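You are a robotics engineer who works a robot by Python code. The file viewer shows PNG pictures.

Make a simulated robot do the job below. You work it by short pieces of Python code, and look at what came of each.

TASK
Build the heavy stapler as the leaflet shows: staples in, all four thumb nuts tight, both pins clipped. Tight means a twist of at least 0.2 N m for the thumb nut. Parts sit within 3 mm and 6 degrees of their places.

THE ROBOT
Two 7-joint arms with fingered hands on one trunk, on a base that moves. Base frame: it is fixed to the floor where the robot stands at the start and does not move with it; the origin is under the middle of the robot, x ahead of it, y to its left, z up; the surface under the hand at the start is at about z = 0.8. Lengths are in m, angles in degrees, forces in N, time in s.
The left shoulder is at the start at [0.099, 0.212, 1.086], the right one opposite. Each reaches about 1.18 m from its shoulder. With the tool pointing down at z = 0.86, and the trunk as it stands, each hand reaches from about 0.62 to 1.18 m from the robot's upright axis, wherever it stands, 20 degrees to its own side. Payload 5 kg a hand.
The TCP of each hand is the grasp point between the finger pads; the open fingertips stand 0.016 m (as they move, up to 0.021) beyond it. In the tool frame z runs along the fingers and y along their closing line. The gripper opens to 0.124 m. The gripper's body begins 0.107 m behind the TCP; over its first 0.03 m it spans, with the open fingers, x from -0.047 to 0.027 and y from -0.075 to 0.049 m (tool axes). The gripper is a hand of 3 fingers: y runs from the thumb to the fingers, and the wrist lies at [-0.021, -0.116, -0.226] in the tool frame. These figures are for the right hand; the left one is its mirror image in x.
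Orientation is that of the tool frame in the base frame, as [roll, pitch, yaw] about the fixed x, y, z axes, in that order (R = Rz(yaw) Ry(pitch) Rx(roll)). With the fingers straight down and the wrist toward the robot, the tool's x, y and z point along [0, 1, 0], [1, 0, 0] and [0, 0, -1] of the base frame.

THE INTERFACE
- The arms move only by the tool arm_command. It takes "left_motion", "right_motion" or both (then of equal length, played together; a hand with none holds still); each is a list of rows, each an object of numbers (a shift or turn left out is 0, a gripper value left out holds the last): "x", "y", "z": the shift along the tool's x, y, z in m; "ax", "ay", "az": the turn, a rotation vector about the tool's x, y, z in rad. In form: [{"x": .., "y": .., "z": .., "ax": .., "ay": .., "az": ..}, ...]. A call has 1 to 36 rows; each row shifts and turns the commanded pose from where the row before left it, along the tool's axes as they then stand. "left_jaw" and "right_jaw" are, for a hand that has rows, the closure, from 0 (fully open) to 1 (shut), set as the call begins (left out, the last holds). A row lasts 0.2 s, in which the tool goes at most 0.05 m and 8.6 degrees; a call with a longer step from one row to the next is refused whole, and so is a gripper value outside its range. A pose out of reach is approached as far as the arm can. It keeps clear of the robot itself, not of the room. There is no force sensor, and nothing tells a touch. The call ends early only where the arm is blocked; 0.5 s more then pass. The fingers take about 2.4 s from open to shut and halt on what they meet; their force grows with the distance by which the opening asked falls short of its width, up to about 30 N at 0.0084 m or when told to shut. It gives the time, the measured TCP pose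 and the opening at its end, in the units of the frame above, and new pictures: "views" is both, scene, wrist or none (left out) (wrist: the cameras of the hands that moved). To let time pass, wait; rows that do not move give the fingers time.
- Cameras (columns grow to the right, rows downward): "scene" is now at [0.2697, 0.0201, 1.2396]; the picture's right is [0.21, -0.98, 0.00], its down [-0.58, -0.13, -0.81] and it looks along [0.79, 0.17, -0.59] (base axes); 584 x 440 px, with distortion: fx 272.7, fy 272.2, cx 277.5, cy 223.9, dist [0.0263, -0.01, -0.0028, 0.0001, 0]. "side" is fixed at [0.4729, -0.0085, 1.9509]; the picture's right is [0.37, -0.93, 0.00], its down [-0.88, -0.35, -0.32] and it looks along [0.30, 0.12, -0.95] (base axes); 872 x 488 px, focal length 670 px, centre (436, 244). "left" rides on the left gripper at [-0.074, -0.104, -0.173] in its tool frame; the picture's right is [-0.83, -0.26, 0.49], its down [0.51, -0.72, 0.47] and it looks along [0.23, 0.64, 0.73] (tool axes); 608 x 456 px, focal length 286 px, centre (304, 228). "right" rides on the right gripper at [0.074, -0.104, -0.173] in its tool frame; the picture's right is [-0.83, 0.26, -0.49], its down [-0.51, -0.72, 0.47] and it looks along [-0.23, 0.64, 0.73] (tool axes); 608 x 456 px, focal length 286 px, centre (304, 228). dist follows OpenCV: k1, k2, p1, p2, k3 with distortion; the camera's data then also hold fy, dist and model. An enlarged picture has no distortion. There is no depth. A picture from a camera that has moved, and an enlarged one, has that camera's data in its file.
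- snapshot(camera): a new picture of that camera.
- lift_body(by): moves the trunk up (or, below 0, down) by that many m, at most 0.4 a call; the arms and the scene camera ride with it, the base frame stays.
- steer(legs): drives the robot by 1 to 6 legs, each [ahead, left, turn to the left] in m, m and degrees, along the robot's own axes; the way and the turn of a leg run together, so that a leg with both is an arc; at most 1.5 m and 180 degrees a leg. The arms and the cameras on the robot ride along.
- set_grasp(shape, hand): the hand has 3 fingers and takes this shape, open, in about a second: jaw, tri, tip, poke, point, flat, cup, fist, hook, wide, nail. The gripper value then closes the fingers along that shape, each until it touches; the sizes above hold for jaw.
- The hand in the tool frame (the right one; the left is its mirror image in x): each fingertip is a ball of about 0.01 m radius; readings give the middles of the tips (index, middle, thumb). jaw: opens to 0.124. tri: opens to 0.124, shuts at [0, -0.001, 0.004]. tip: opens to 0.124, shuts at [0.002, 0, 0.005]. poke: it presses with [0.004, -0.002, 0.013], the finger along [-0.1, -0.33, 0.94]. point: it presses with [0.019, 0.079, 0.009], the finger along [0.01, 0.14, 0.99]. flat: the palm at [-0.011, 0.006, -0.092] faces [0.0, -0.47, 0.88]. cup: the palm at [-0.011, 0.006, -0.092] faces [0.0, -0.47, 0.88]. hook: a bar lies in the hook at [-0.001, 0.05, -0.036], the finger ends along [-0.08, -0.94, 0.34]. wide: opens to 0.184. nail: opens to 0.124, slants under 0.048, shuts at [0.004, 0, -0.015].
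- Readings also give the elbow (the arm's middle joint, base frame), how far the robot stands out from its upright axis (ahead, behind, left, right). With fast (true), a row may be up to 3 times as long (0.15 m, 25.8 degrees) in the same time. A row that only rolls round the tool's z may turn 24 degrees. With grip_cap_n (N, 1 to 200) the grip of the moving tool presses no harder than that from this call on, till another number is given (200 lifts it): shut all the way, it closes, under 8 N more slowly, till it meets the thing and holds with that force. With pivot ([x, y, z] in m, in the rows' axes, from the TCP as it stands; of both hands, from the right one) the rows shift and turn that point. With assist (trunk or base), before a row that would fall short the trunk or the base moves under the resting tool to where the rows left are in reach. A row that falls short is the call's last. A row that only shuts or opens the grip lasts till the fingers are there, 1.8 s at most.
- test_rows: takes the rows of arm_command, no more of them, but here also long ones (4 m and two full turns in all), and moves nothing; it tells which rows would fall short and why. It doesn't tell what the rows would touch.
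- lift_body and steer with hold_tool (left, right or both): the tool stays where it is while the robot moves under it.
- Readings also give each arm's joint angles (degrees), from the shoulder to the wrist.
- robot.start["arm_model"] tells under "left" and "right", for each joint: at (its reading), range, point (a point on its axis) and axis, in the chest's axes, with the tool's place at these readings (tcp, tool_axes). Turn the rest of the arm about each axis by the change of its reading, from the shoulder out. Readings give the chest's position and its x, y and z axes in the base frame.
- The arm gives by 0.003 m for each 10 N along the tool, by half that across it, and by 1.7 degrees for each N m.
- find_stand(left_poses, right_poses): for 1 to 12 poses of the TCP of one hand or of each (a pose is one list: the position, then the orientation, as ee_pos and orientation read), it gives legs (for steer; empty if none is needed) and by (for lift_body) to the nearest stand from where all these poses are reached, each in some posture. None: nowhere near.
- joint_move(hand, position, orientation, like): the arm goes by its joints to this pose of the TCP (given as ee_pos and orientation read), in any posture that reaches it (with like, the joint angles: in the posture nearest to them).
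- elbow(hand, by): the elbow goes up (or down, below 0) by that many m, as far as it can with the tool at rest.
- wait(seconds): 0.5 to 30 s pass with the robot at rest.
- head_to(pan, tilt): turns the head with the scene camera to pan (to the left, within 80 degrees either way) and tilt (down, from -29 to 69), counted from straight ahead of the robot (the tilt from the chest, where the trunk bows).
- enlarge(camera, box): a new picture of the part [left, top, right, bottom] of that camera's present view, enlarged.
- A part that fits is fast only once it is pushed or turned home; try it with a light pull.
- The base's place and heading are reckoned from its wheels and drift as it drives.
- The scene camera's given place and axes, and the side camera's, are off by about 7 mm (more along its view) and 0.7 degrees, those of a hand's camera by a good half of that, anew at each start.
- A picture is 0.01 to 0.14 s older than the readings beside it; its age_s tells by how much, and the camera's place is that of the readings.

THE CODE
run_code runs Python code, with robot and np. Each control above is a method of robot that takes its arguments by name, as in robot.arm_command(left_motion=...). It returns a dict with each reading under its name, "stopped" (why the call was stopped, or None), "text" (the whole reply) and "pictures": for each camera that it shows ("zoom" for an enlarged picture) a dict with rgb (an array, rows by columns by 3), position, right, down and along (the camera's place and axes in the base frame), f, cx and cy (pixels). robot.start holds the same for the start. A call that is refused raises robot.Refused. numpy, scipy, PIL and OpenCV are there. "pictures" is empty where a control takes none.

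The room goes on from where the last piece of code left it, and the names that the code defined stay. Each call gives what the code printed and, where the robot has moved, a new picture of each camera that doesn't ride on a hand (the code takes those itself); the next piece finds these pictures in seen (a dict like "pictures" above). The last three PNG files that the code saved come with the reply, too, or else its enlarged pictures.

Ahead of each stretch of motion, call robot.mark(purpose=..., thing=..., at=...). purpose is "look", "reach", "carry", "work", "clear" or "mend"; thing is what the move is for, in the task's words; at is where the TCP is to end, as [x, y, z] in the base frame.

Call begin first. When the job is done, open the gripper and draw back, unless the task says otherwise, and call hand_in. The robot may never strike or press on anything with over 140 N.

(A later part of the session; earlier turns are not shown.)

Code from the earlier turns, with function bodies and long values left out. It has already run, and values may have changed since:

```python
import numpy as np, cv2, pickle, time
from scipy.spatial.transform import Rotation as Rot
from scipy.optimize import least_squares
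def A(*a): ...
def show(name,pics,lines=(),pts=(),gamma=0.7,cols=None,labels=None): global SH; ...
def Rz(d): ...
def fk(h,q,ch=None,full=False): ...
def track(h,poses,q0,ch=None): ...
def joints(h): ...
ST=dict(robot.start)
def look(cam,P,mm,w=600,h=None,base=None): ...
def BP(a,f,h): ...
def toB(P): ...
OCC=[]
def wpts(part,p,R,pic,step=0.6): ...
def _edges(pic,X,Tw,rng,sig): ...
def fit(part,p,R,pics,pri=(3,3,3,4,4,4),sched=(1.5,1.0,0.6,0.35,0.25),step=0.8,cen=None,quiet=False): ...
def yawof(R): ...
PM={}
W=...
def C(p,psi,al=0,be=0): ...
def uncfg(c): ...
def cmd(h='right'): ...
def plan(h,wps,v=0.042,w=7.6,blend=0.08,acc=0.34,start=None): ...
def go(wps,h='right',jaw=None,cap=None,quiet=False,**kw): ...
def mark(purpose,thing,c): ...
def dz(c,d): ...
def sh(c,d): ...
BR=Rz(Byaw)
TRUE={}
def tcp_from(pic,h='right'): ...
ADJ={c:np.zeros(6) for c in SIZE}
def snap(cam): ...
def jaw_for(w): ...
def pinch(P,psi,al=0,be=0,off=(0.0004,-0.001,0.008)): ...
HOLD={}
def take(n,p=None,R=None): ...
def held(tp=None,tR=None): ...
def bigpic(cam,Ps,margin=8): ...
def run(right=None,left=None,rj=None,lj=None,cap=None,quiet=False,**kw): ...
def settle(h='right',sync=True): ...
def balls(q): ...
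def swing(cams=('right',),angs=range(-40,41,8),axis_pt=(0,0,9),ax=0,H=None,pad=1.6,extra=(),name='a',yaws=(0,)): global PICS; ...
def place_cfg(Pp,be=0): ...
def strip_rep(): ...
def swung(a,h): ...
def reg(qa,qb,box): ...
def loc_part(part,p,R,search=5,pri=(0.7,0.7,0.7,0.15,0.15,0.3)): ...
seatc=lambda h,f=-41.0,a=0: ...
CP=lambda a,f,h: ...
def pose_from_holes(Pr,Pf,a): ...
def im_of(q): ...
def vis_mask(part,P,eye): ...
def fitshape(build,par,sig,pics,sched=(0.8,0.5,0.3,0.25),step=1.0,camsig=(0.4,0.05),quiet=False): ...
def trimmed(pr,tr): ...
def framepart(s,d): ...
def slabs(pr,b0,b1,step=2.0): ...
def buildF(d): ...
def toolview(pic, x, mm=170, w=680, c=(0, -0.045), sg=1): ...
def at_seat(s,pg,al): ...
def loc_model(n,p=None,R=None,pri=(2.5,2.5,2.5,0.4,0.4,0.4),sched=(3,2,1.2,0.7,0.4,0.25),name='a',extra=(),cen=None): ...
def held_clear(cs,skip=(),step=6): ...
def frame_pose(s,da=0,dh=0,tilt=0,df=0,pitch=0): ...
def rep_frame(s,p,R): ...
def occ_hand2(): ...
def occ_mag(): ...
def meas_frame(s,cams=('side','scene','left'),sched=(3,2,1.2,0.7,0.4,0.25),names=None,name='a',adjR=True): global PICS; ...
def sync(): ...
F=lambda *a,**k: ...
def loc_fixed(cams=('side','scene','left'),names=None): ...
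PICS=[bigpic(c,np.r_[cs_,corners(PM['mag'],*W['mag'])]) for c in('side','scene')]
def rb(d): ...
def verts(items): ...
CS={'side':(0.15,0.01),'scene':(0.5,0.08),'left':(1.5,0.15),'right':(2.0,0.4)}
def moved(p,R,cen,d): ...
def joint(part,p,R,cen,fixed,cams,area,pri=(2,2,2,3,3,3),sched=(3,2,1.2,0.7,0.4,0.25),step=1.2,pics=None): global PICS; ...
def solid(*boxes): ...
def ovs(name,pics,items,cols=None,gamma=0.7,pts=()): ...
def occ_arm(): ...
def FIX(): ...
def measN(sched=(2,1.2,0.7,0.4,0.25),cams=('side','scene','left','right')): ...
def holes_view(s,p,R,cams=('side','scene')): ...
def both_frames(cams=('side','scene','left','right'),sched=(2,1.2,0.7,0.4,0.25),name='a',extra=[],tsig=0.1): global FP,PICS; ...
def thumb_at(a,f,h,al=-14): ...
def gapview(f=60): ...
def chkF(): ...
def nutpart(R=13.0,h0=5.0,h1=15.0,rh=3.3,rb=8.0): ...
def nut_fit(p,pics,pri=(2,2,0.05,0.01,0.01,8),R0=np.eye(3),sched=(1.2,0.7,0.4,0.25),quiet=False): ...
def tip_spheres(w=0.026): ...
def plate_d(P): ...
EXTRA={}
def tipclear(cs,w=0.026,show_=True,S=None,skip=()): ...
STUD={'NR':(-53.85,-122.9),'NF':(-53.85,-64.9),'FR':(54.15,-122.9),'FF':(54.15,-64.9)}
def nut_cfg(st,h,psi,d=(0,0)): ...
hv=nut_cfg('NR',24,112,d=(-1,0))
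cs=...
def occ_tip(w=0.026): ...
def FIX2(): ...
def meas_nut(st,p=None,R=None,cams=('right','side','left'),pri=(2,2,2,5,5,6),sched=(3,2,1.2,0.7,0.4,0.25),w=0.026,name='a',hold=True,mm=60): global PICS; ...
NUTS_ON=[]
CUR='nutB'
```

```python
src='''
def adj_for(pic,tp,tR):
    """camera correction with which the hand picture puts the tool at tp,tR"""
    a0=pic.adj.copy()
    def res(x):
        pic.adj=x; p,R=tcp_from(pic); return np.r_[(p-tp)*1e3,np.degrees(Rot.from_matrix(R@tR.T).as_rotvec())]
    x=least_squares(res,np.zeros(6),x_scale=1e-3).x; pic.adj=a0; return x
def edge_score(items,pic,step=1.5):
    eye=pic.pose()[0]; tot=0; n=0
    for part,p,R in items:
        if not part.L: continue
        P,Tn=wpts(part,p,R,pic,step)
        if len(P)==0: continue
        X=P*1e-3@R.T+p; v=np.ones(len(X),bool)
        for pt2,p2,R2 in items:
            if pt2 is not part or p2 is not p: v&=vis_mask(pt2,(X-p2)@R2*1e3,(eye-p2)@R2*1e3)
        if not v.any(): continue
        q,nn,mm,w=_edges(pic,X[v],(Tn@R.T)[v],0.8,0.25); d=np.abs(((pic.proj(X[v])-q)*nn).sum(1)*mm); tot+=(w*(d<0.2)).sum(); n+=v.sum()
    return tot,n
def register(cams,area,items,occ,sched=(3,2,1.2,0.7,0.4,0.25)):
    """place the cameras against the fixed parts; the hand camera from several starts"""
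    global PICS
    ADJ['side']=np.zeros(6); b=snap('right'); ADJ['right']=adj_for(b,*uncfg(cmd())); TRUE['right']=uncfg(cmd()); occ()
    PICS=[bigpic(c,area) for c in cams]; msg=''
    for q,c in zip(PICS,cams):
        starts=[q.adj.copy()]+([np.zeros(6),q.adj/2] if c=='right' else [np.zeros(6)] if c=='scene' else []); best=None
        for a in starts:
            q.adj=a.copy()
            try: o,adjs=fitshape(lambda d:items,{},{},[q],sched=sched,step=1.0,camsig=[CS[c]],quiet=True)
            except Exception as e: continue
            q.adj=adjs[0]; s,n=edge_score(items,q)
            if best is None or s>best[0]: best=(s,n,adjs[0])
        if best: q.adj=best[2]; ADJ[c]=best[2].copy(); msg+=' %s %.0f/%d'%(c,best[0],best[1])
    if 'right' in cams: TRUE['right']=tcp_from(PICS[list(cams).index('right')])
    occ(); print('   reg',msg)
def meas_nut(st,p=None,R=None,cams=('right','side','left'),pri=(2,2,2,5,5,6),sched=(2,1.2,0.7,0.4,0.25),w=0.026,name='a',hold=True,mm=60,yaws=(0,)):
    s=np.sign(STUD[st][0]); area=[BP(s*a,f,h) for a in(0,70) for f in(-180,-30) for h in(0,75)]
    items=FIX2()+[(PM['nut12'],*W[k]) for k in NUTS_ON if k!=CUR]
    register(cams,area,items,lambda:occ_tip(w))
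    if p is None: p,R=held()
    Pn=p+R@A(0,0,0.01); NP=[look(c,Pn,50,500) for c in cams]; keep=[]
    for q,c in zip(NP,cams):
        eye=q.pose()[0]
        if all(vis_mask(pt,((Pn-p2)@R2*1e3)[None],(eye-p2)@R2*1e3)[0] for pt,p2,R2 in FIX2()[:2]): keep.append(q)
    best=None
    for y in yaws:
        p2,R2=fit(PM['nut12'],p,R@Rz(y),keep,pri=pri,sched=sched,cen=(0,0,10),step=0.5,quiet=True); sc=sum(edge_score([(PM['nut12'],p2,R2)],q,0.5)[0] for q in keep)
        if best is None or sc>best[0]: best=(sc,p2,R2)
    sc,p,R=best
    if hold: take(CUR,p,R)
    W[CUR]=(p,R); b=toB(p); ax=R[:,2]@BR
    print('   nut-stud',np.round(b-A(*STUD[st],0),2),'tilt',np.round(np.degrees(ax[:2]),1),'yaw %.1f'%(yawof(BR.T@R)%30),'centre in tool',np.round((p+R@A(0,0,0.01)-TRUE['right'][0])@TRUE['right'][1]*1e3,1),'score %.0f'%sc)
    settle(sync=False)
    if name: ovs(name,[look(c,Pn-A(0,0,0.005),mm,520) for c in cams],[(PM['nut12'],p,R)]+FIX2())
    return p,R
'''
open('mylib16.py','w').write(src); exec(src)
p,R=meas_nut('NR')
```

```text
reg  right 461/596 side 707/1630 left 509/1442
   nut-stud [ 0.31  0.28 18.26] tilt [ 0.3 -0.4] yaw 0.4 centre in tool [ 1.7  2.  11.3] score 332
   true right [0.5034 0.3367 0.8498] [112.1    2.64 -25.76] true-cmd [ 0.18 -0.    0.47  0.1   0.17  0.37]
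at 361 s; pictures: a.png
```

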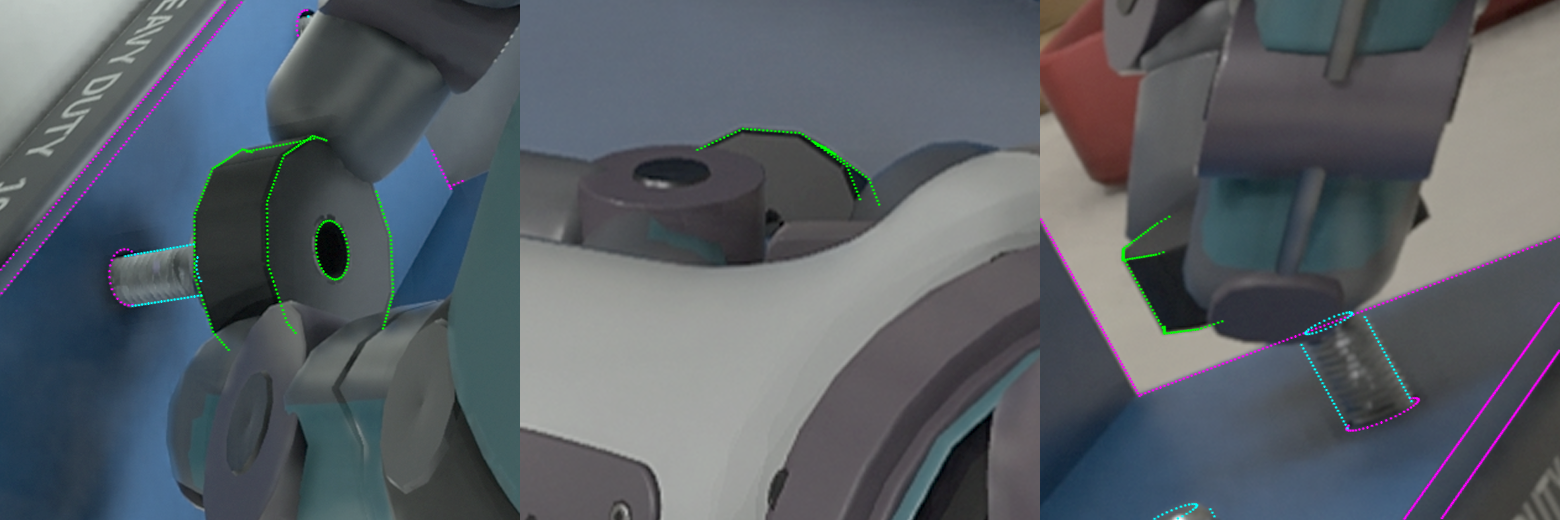

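```python
sync()
go([nut_cfg('NR',16.8,112),nut_cfg('NR',13.2,112)],v=0.002,blend=0.0005)
p,R=meas_nut('NR'); print(ST['right_gripper_width'])
```

```text
right at [0.5058 0.3363 0.8448] [112.2   1.7 -26. ] err mm/deg [ 2.8 -0.3  0.1  0.2 -0.5 -0. ] w 0.0222 q [ 122   30 -110  133   50  -34    0] elb [ 0.54 -0.23  1.17] t 361.6
   reg  right 436/564 side 711/1633 left 491/1417
   nut-stud [ 0.25 -0.66 13.86] tilt [0.8 0.7] yaw 0.6 centre in tool [ 1.7  2.  11.3] score 340
   true right [0.5034 0.3361 0.8455] [112.13   1.94 -25.99] true-cmd [ 0.42 -0.51  0.7   0.13 -0.23 -0.03]
0.0222
at 362 s; pictures: scene, side, a.png
```

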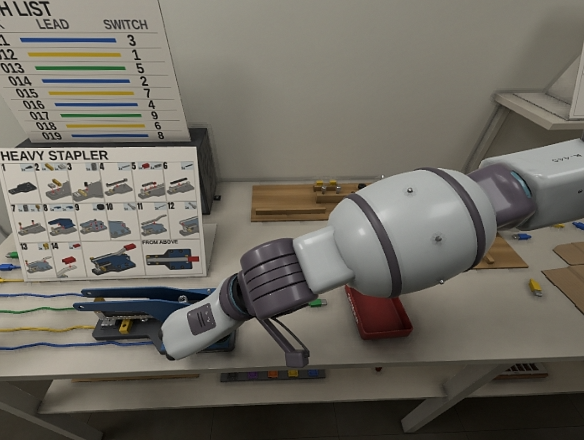

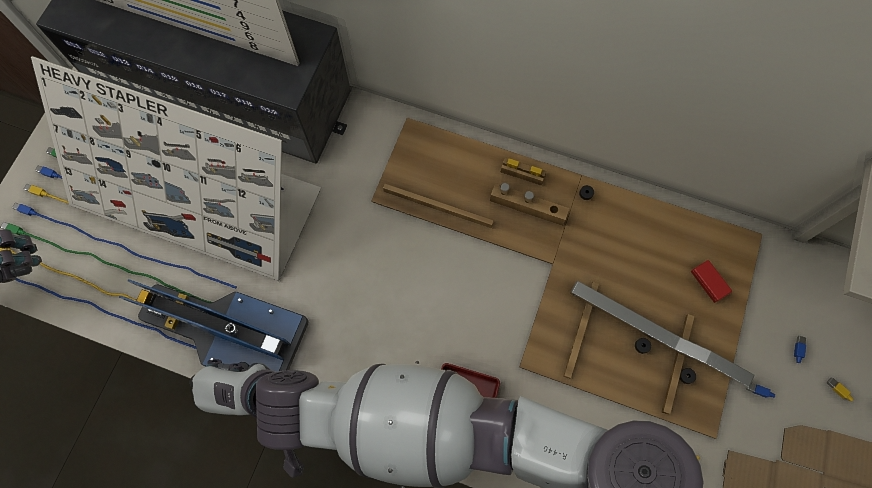

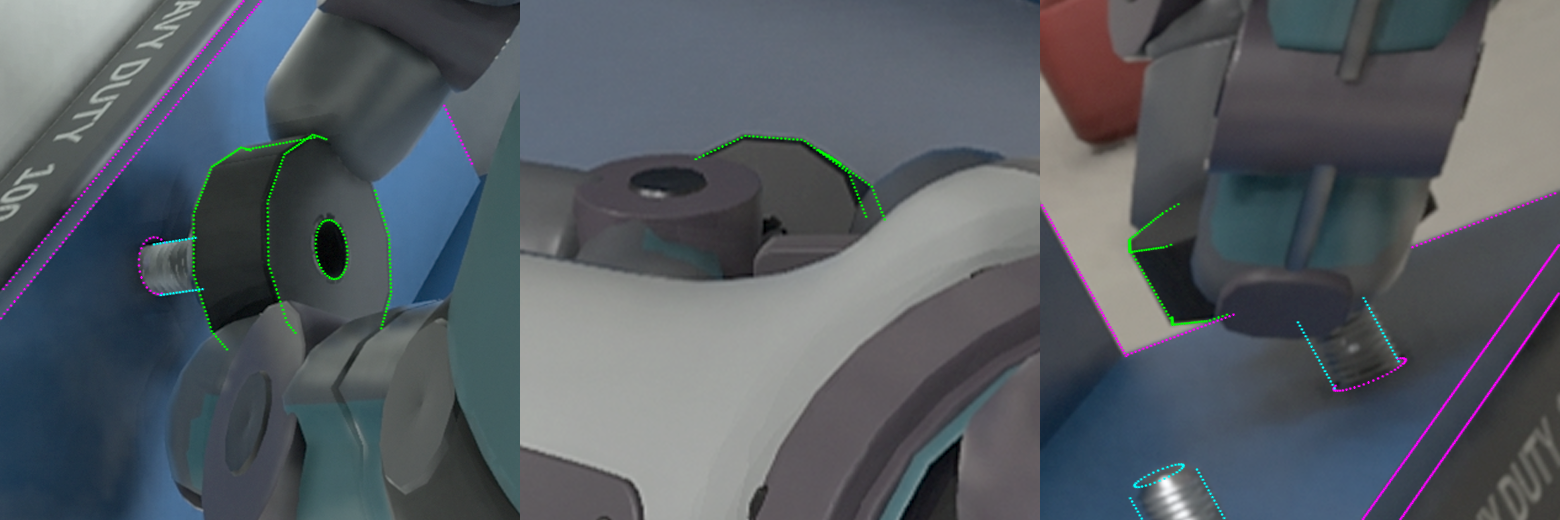

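```python
sync()
go([nut_cfg('NR',8.8,112,d=(0,-0.1))],v=0.002)
p,R=meas_nut('NR'); print(ST['right_gripper_width'])
```

```text
right at [0.5048 0.338  0.8382] [112.1   2.6 -26.6] err mm/deg [ 2.   1.7 -2.1  0.1  0.3  0.4] w 0.0229 q [ 120   31 -110  133   48  -34    0] elb [ 0.54 -0.23  1.17] t 362.7
   reg  right 409/551 side 734/1655 left 490/1402
   nut-stud [-0.16 -0.36  7.93] tilt [0.8 1.4] yaw 1.7 centre in tool [ 1.8  1.5 11.4] score 319
   true right [0.5027 0.3368 0.8396] [112.11   2.54 -26.76] true-cmd [-0.07  0.4  -0.7   0.11  0.26  0.23]
0.0229
at 363 s; pictures: scene, side, a.png
```

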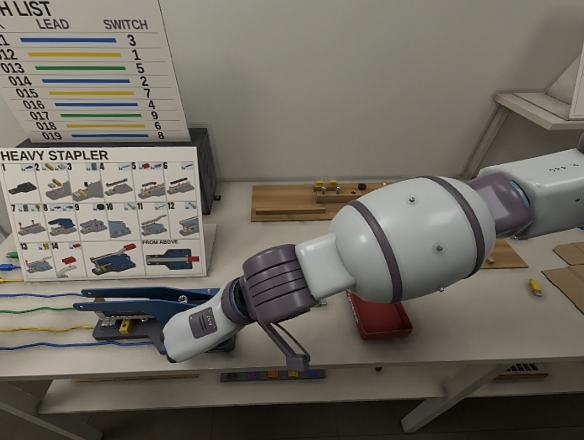

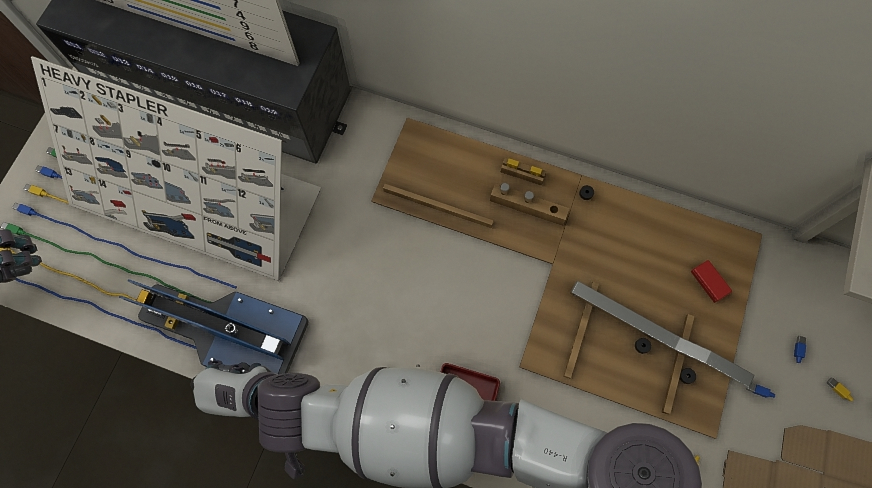

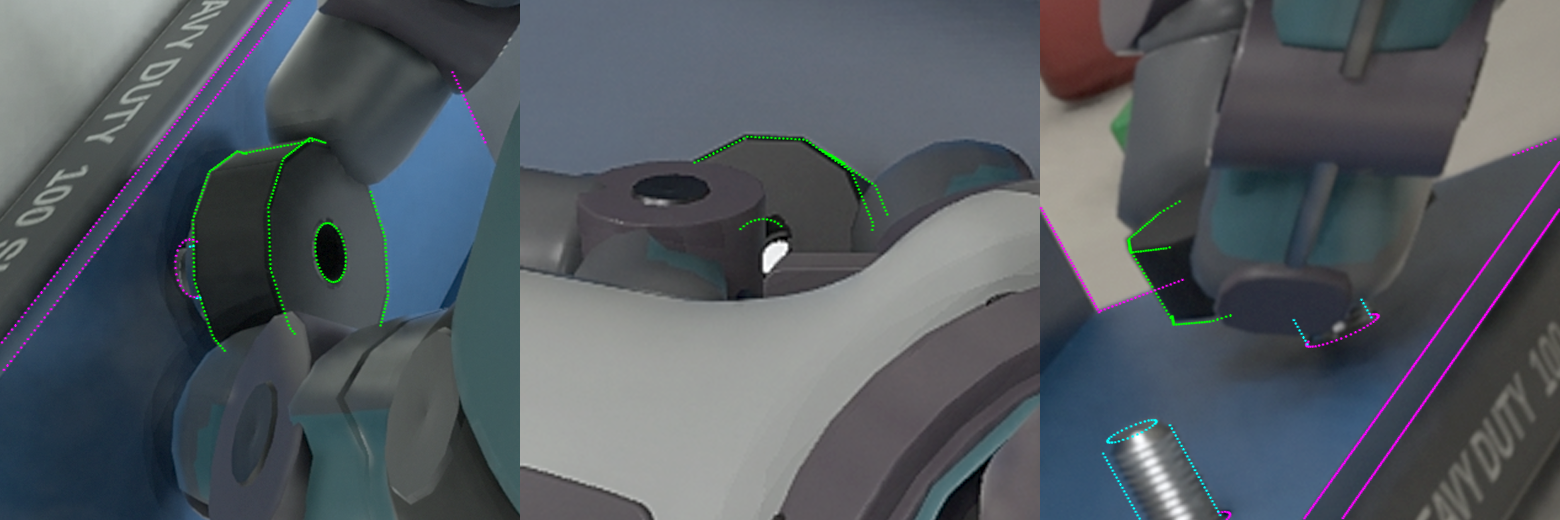

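```python
sync()
go([sh(cmd(),A(0,0,-0.003))],v=0.0015)
p,R=meas_nut('NR'); print(ST['right_gripper_width'])
```

```text
right at [0.5044 0.3374 0.8382] [112.2   2.6 -26.8] err mm/deg [ 1.7  0.7  1.6  0.1  0.  -0.1] w 0.0203 q [ 120   31 -110  133   48  -34    0] elb [ 0.54 -0.23  1.16] t 363.8
   reg  right 396/536 side 734/1659 left 480/1392
   nut-stud [-0.21 -0.67  7.74] tilt [-0.3  0.5] yaw 1.9 centre in tool [ 1.3  1.3 10.6] score 357
   true right [0.5023 0.3365 0.8385] [112.13   2.7  -26.9 ] true-cmd [-0.42 -0.31  1.87  0.01  0.16 -0.14]
0.0203
at 364 s; pictures: scene, side, a.png
```

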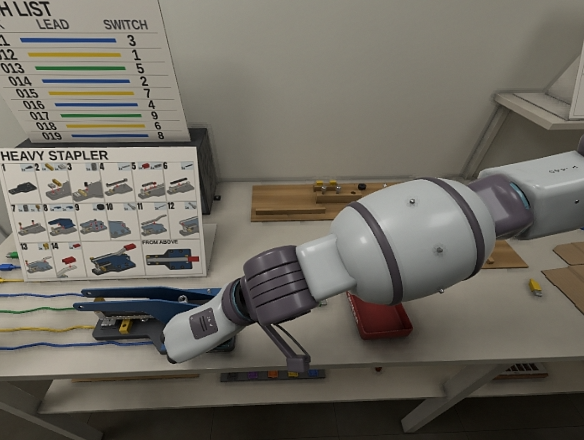

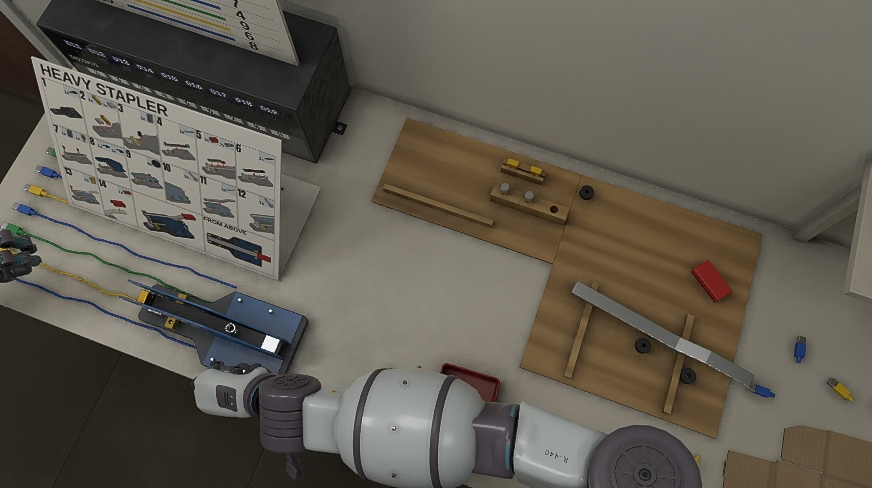

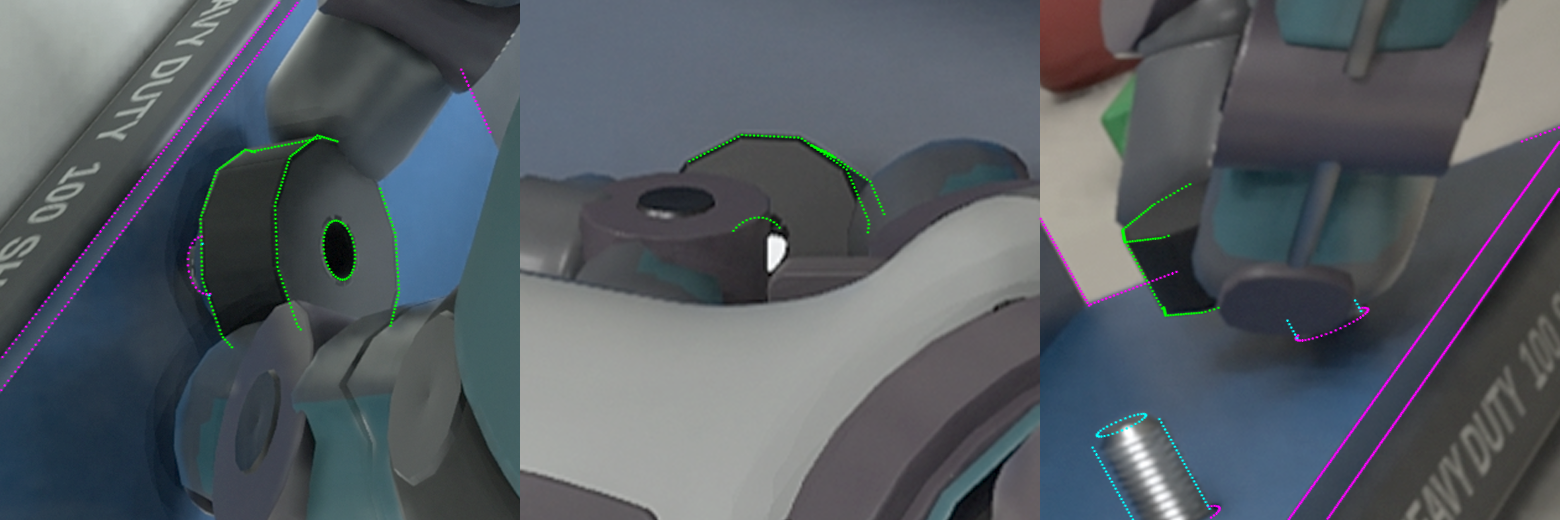

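```python
def orbit(c,P,d,dz_=0):
    c=c.copy(); v=c[:3]-P; c[:3]=P+Rz(d)@v; c[2]+=dz_; c[3]+=d; return c
def arc(c,P,d,dz_=0,step=7.6):
    n=int(np.ceil(abs(d)/step))+1; t=np.arange(1,n+1)/n; k=0.5/n*1.0
    s=np.interp(t,[0,1/n,1-1/n,1],[0,0.5/(n-1),1-0.5/(n-1),1])
    return [orbit(c,P,d*u,dz_*u) for u in s]
sync(); c0=sh(cmd(),A(0,0,0)); Pn=p.copy()
# the command stands 1.9 mm under the measured pose: keep about 1 mm of that press
c1=dz(c0,0.0008)
cs=arc(c1,Pn,-60,-0.0002); tipclear(cs,0.024)
mark('work','thumb nut',cs[-1]); run(right=cs)
p,R=meas_nut('NR',p=p,R=R@Rz(-60),yaws=(0,10,20)); print(ST['right_gripper_width'])
```

```text
tipclear {'plates': (8.9, 'mi pip', 8), 'leaflet': (144.8, 'ix dip', 8), 'flange': (6.0, 'th tip', 8)}
right at [0.5038 0.3407 0.8368] [ 51.9   2.7 -27. ] err mm/deg [ 2.7  0.5 -2.3 -0.2  0.  -0.1] w 0.0220 q [ 101   15  -96  136   21 -100   53] elb [ 0.56 -0.1   1.01] t 366.1
   reg  right 269/1023 side 762/1748 left 399/1342
   nut-stud [-0.25 -0.18  7.58] tilt [ 0.4 -0.3] yaw 6.8 centre in tool [ 0.8  0.7 10.4] score 573
   true right [0.5012 0.3414 0.838 ] [ 52.1    2.85 -26.9 ] true-cmd [ 0.03  1.11 -1.11 -0.03  0.15  0.  ]
0.022
at 366 s; pictures: scene, side, a.png
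```

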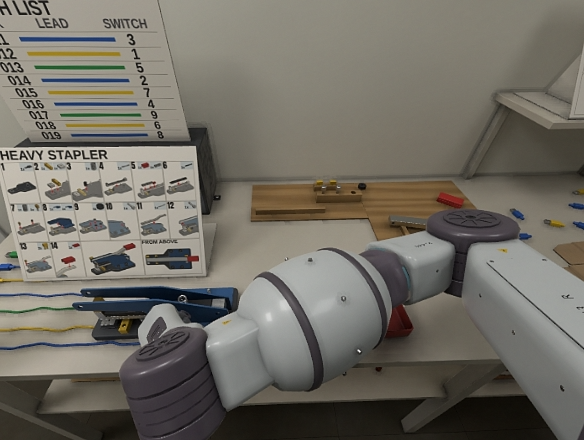

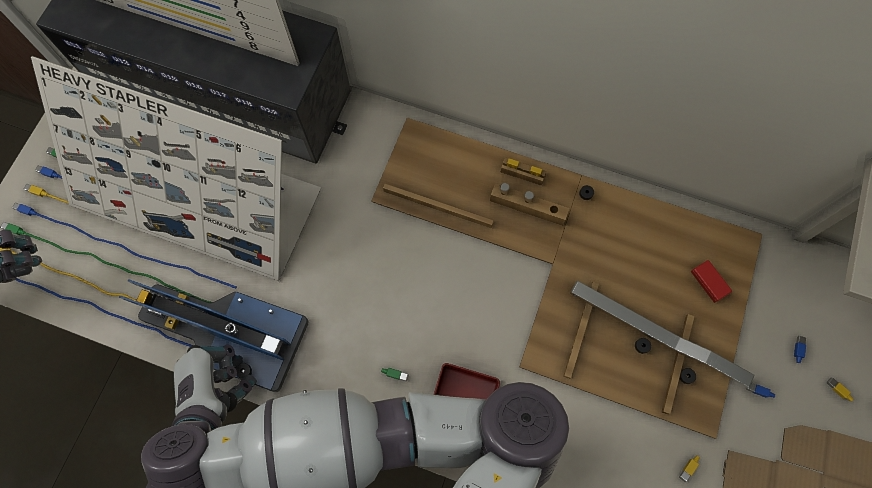

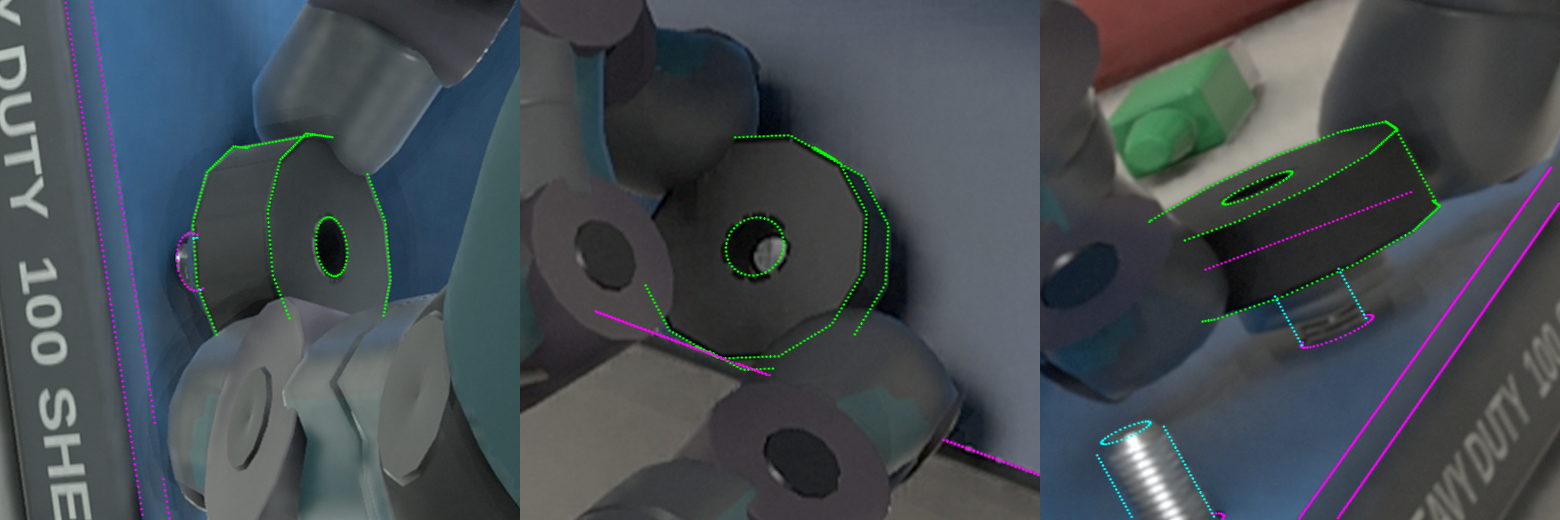

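```python
sync(); NUTS_ON=['nutB']; print(W['nutB'][0])
THT=lambda: A(0,-(0.036/2+0.0105),0.008)
def crank_cfg(st,ang,h,psi,r=8.5,al=12,be=0):
    """thumb tip (lowest point) at radius r, angle ang, height h over the base"""
    return pinch(BP(STUD[st][0]+r*np.cos(np.radians(ang)),STUD[st][1]+r*np.sin(np.radians(ang)),h+11.3),psi,al,be,off=THT())
top=toB(p)[2]+15
hv=crank_cfg('NR',180,top+5,102)
c=cmd(); w1=dz(c,0.017); w1[3]+=6
cs=[c]*2+plan('right',[w1,dz(hv,0.004),hv],v=0.012,blend=[0.006,0.003])
EXTRA['nut']=(BP(*STUD['NR'],top-5),BR,A(0.0105,0.0105,0.005))
tipclear(cs[5:],0.036); tipclear([crank_cfg('NR',a,top-5,102) for a in range(0,360,30)],0.036,skip=('nut',))
tr=track('right',[uncfg(c) for c in cs],joints('right')); print(np.round(tr[-1][0]),tr[-1][1],len(cs))
mark('reach','thumb nut',hv)
run(right=cs,rj=jaw_for(0.036)); HOLD.clear()
p,R=meas_nut('NR',p=p,R=R,w=0.036,hold=False,mm=80,yaws=(0,10,20)); print(ST['right_fingertips'])
tp,tR=TRUE['right']; Pt=tp+tR@THT(); print('thumb centre',toB(Pt)-A(*STUD['NR'],0))
show('b',[look(c,Pt,60,600) for c in('left','right','scene')],pts=[Pt,Pt-A(0,0,0.0113)])
```

```text
[0.505  0.3399 0.8184]
   tipclear {'plates': (18.4, 'ix dip', 0), 'leaflet': (155.3, 'ix tip', 0), 'flange': (22.8, 'th tip', 0), 'nut': (5.8, 'th tip', 8)}
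   tipclear {'plates': (7.9, 'mi dip', 0), 'leaflet': (152.6, 'th tip', 0), 'flange': (14.9, 'th tip', 11)}
[113.  31. -98. 124.  88. -36. -14.] 0.0 14
right at [0.4949 0.3653 0.8621] [101.7  11.6  -0. ] err mm/deg [ 3.6 -0.1 -1.3 -0.3 -0.4 -0. ] w 0.0346 q [112  30 -96 123  87 -37 -14] elb [ 0.54 -0.23  1.11] t 370.2
   reg  right 498/742 side 318/1169 left 468/1443
   nut-stud [-0.36 -0.47  7.49] tilt [ 0.4 -0.4] yaw 5.4 centre in tool [ -5.6 -33.3  28.7] score 494
   true right [0.494  0.3646 0.8632] [101.77  11.71   0.01] true-cmd [ 2.75 -0.81 -0.25 -0.23 -0.29  0.01]
[[0.0011, 0.0279, 0.0066], [-0.013, -0.004, -0.057], [-0.0002, -0.0299, 0.0039]]
thumb centre [-5.8776 -0.9899 38.7696]
at 370 s; pictures: scene, side, a.png, b.png
```

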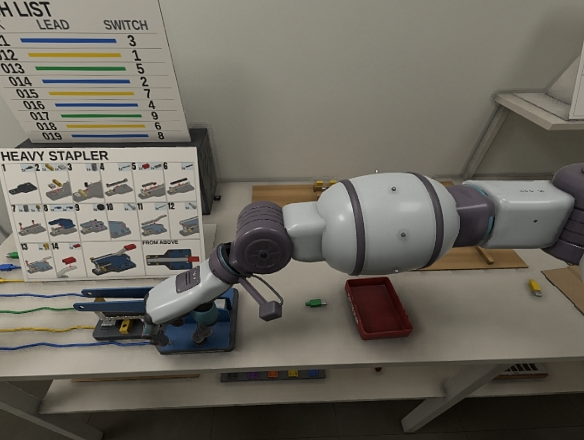

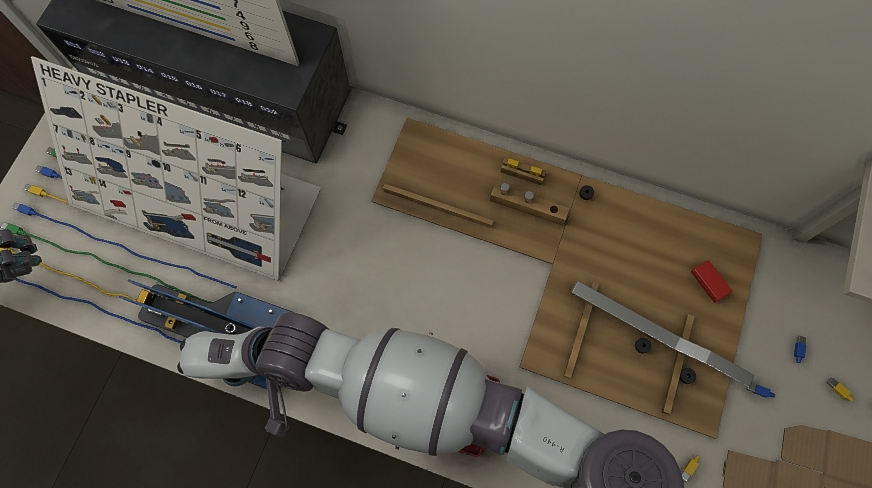

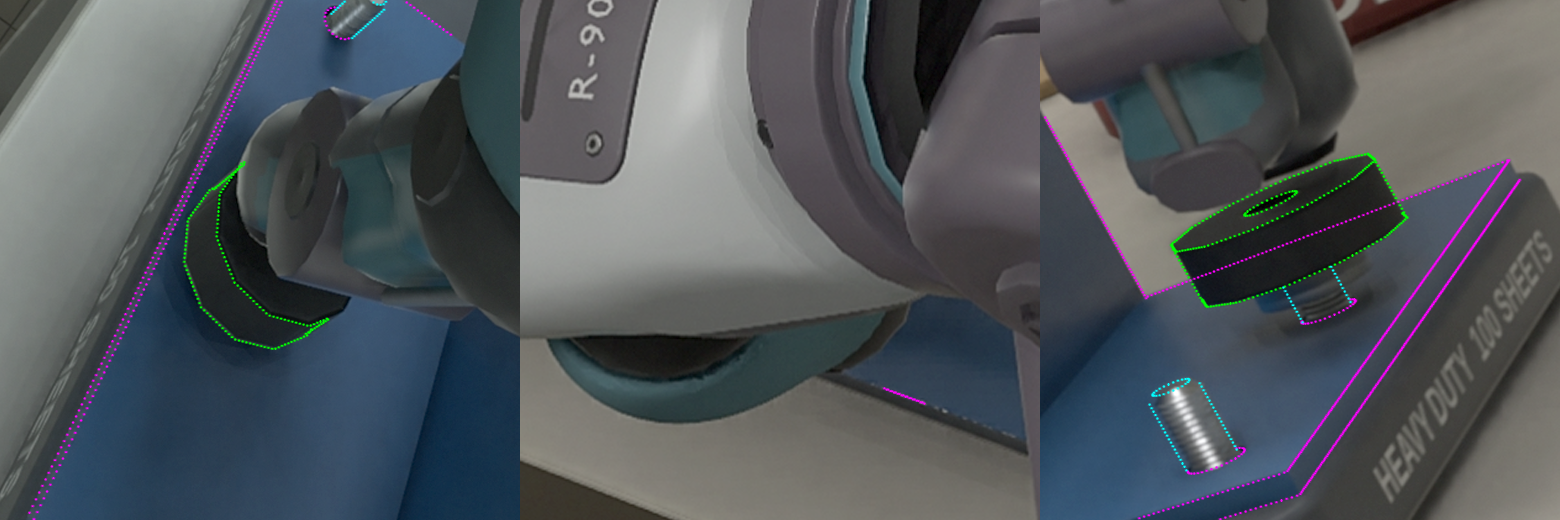

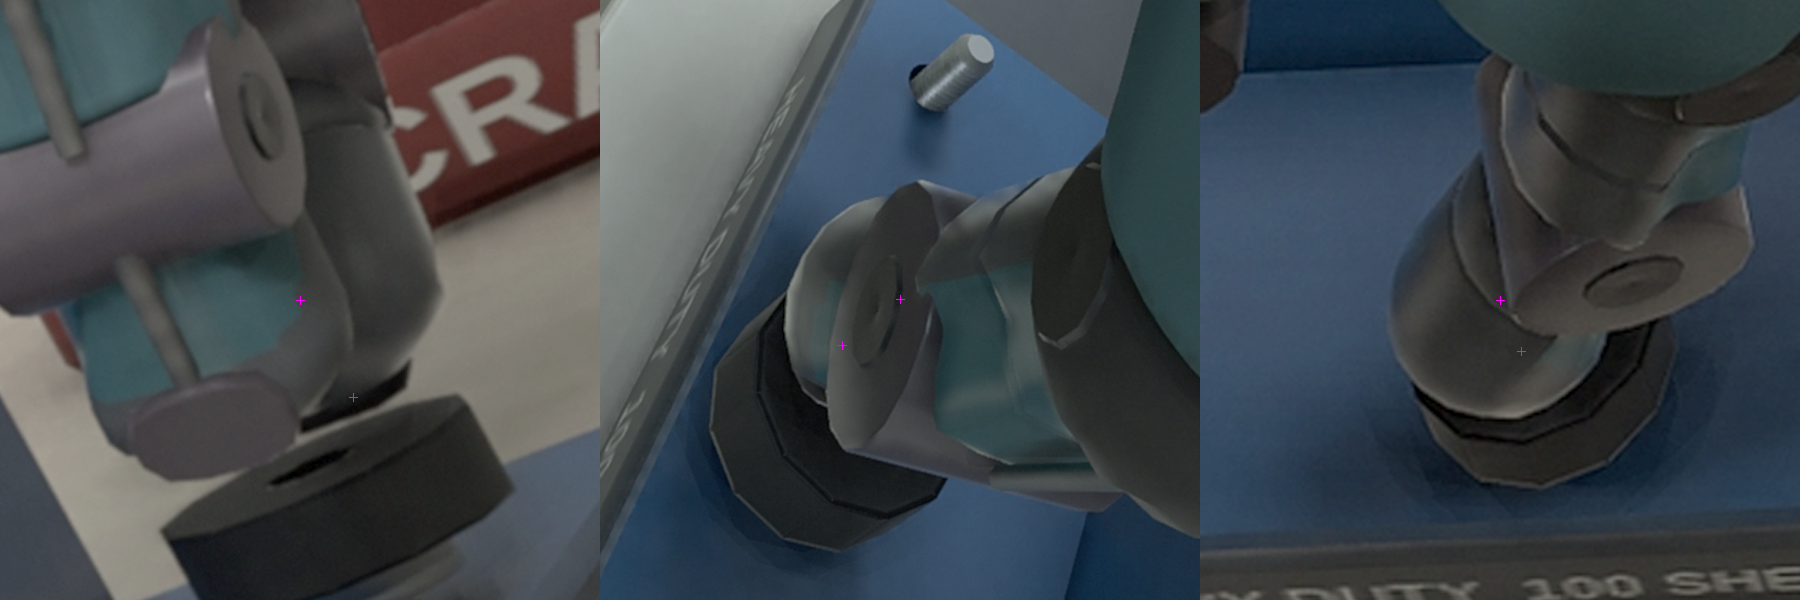

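```python
sync()
def crank(st,a0,turns,h0,psi,press=1.6,n=12,r=8.8,pitch=1.0,hmin=18.5,**k):
    N=int(round(abs(turns)*n)); out=[]
    for i in range(1,N+1):
        a=a0-360*turns*i/N; out.append(crank_cfg(st,a,max(hmin,h0-pitch*turns*i/N)-press,psi,r=r,**k))
    return out
top=toB(p)[2]+15; print(top)
cs=plan('right',[crank_cfg('NR',180,top+2,102),crank_cfg('NR',180,top-1.6,102)],v=0.003,blend=0.001)
mark('work','thumb nut',cs[-1])
run(right=cs+crank('NR',180,1,top,102))
p,R=meas_nut('NR',p=p-A(0,0,0.0005),R=R,w=0.036,hold=False,mm=80,yaws=(0,10,20),cams=('right','scene','left')); print(ST['right_fingertips'])
tp,tR=TRUE['right']; Pt=tp+tR@THT(); print('thumb centre',toB(Pt)-A(*STUD['NR'],0))
```

```text
22.487915299346003
right at [0.4948 0.3662 0.8596] [102.6  11.2  -0.6] err mm/deg [ 3.8  0.8  3.9  0.6 -0.8 -0.6] w 0.0376 q [112  30 -96 123  87 -38 -14] elb [ 0.54 -0.22  1.11] t 373.7
   reg  right 466/684 scene 423/1128 left 465/1443
   nut-stud [-0.48 -0.4   7.04] tilt [ 0.6 -0.5] yaw 10.3 centre in tool [ -4.5 -33.4  26.5] score 531
   true right [0.4941 0.3654 0.8604] [102.67  11.38  -0.64] true-cmd [ 3.15 -0.05  4.62  0.67 -0.62 -0.64]
[[0.0011, 0.0279, 0.0066], [-0.013, -0.004, -0.057], [-0.0028, -0.0337, 0.0038]]
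thumb centre [-5.236  -0.2297 36.0875]
at 374 s; pictures: scene, side, a.png
```

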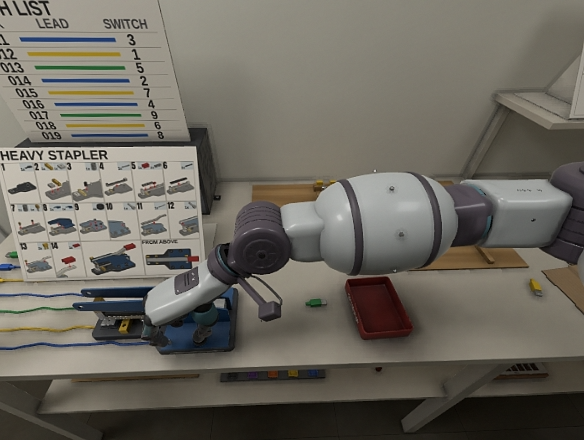

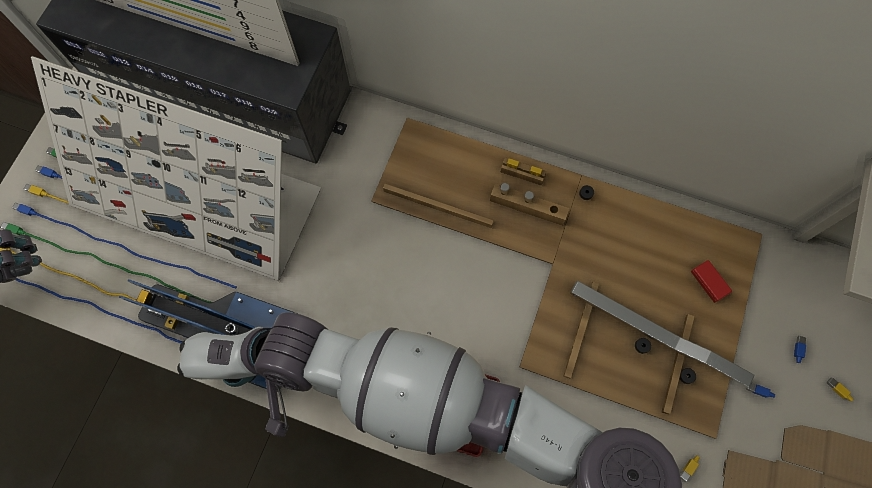

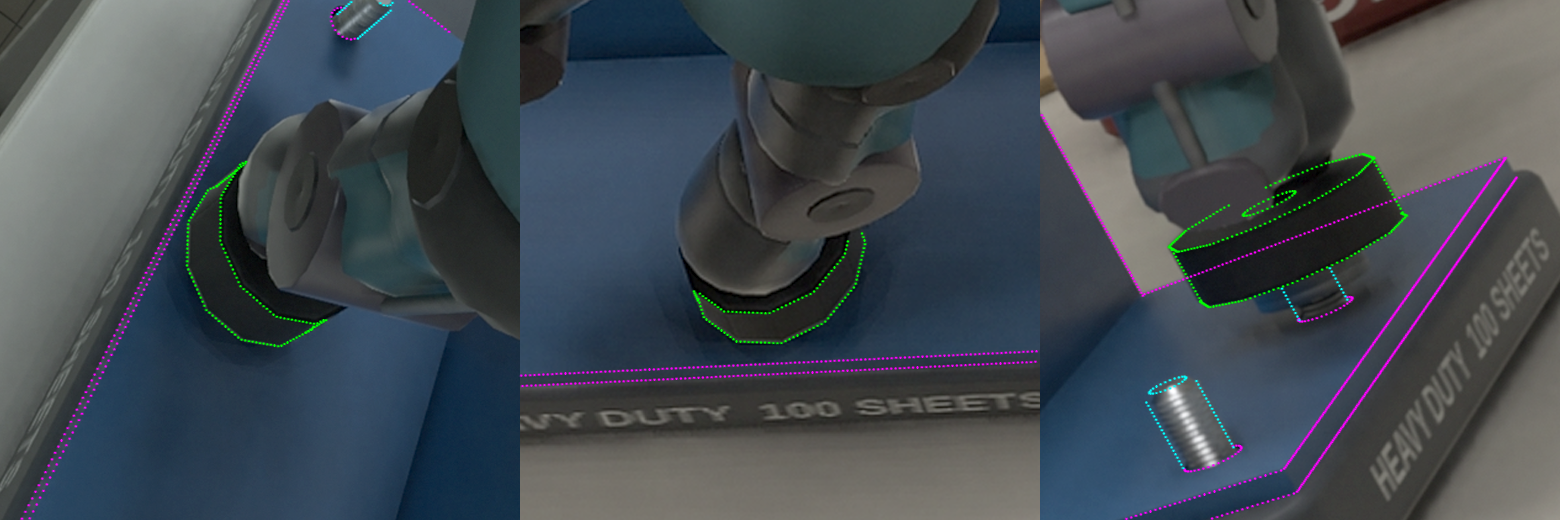

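```python
Pt2=tp+tR@(A(*ST['right_fingertips'][2])+A(0,0,0.0041)); print(toB(Pt2)-A(*STUD['NR'],0))
show('b',[look(c,Pt2-A(0,0,0.008),45,600) for c in('left','right','scene')],pts=[Pt2,Pt2-A(0,0,0.0113)],gamma=0.45)
```

```text
[-1.5394 -4.7484 35.1898]
at 374 s; pictures: b.png
```

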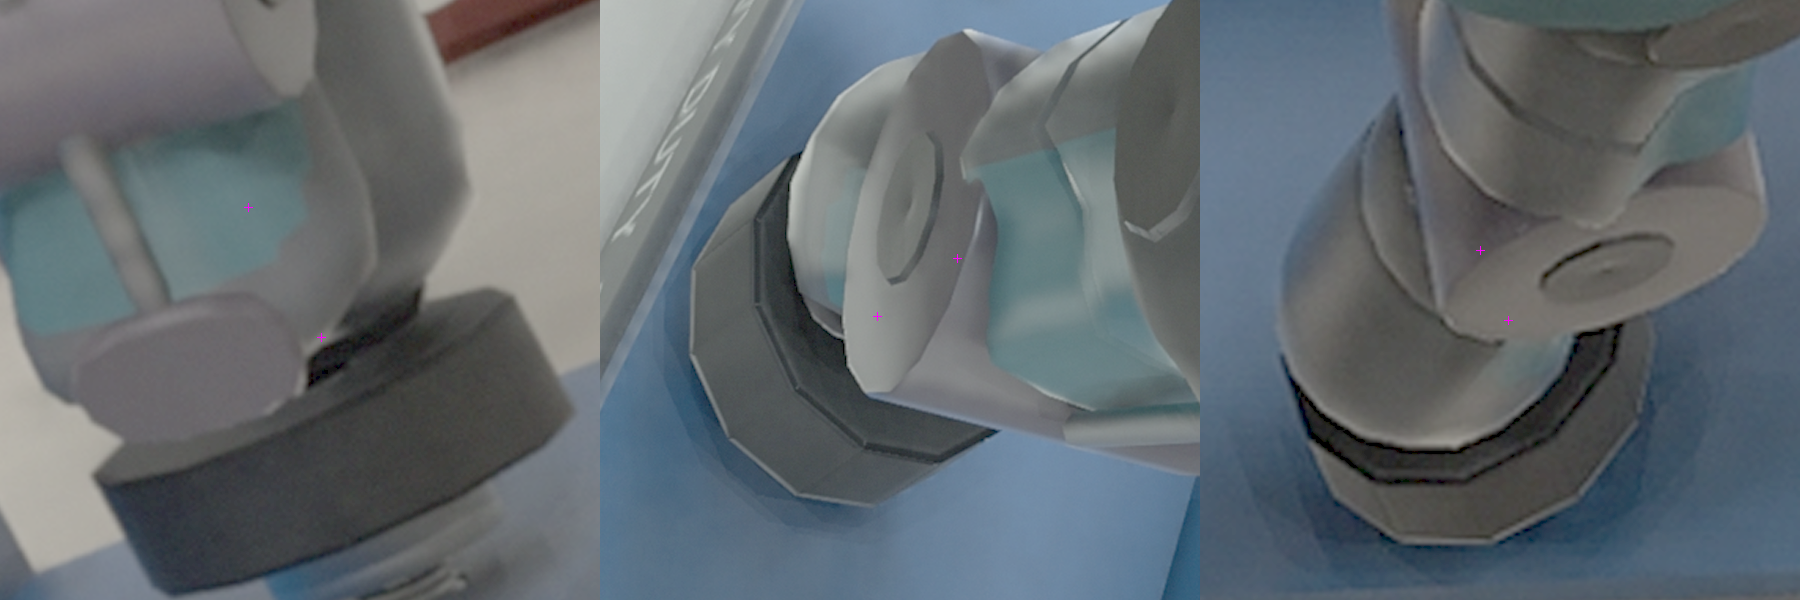

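```python
def crank_cfg(st,ang,h,psi,r=8.5,al=12,be=0):
    return pinch(BP(STUD[st][0]+r*np.cos(np.radians(ang)),STUD[st][1]+r*np.sin(np.radians(ang)),h+13.2),psi,al,be,off=THT())
top=toB(p)[2]+15; print(top)
run(right=crank('NR',180,2,top,102,press=0.9,r=9.3,pitch=0.75))
p,R=meas_nut('NR',p=p-A(0,0,0.0012),R=R,w=0.036,hold=False,mm=80,yaws=(0,10,20),cams=('right','scene','left')); print(ST['right_fingertips'])
tp,tR=TRUE['right']; Pt=tp+tR@THT(); print('thumb centre',toB(Pt)-A(*STUD['NR'],0))
```

```text
22.044152420395132
right at [0.4915 0.3664 0.8579] [102.3  11.5  -0.1] err mm/deg [ 1.   1.   0.5  0.3 -0.5 -0.1] w 0.0380 q [112  30 -97 123  87 -37 -14] elb [ 0.54 -0.22  1.11] t 379.4
   reg  right 487/700 scene 459/1128 left 467/1443
   nut-stud [-0.37 -0.52  6.7 ] tilt [ 0.3 -0.3] yaw 4.8 centre in tool [ -8.4 -33.9  25.9] score 439
   true right [0.4906 0.365  0.8597] [102.39  11.61  -0.23] true-cmd [ 0.11 -0.4   2.28  0.39 -0.39 -0.23]
[[0.0011, 0.0279, 0.0066], [-0.013, -0.004, -0.057], [0.0013, -0.0323, 0.0023]]
thumb centre [-8.9826 -0.4634 35.3075]
at 379 s; pictures: scene, side, a.png
```

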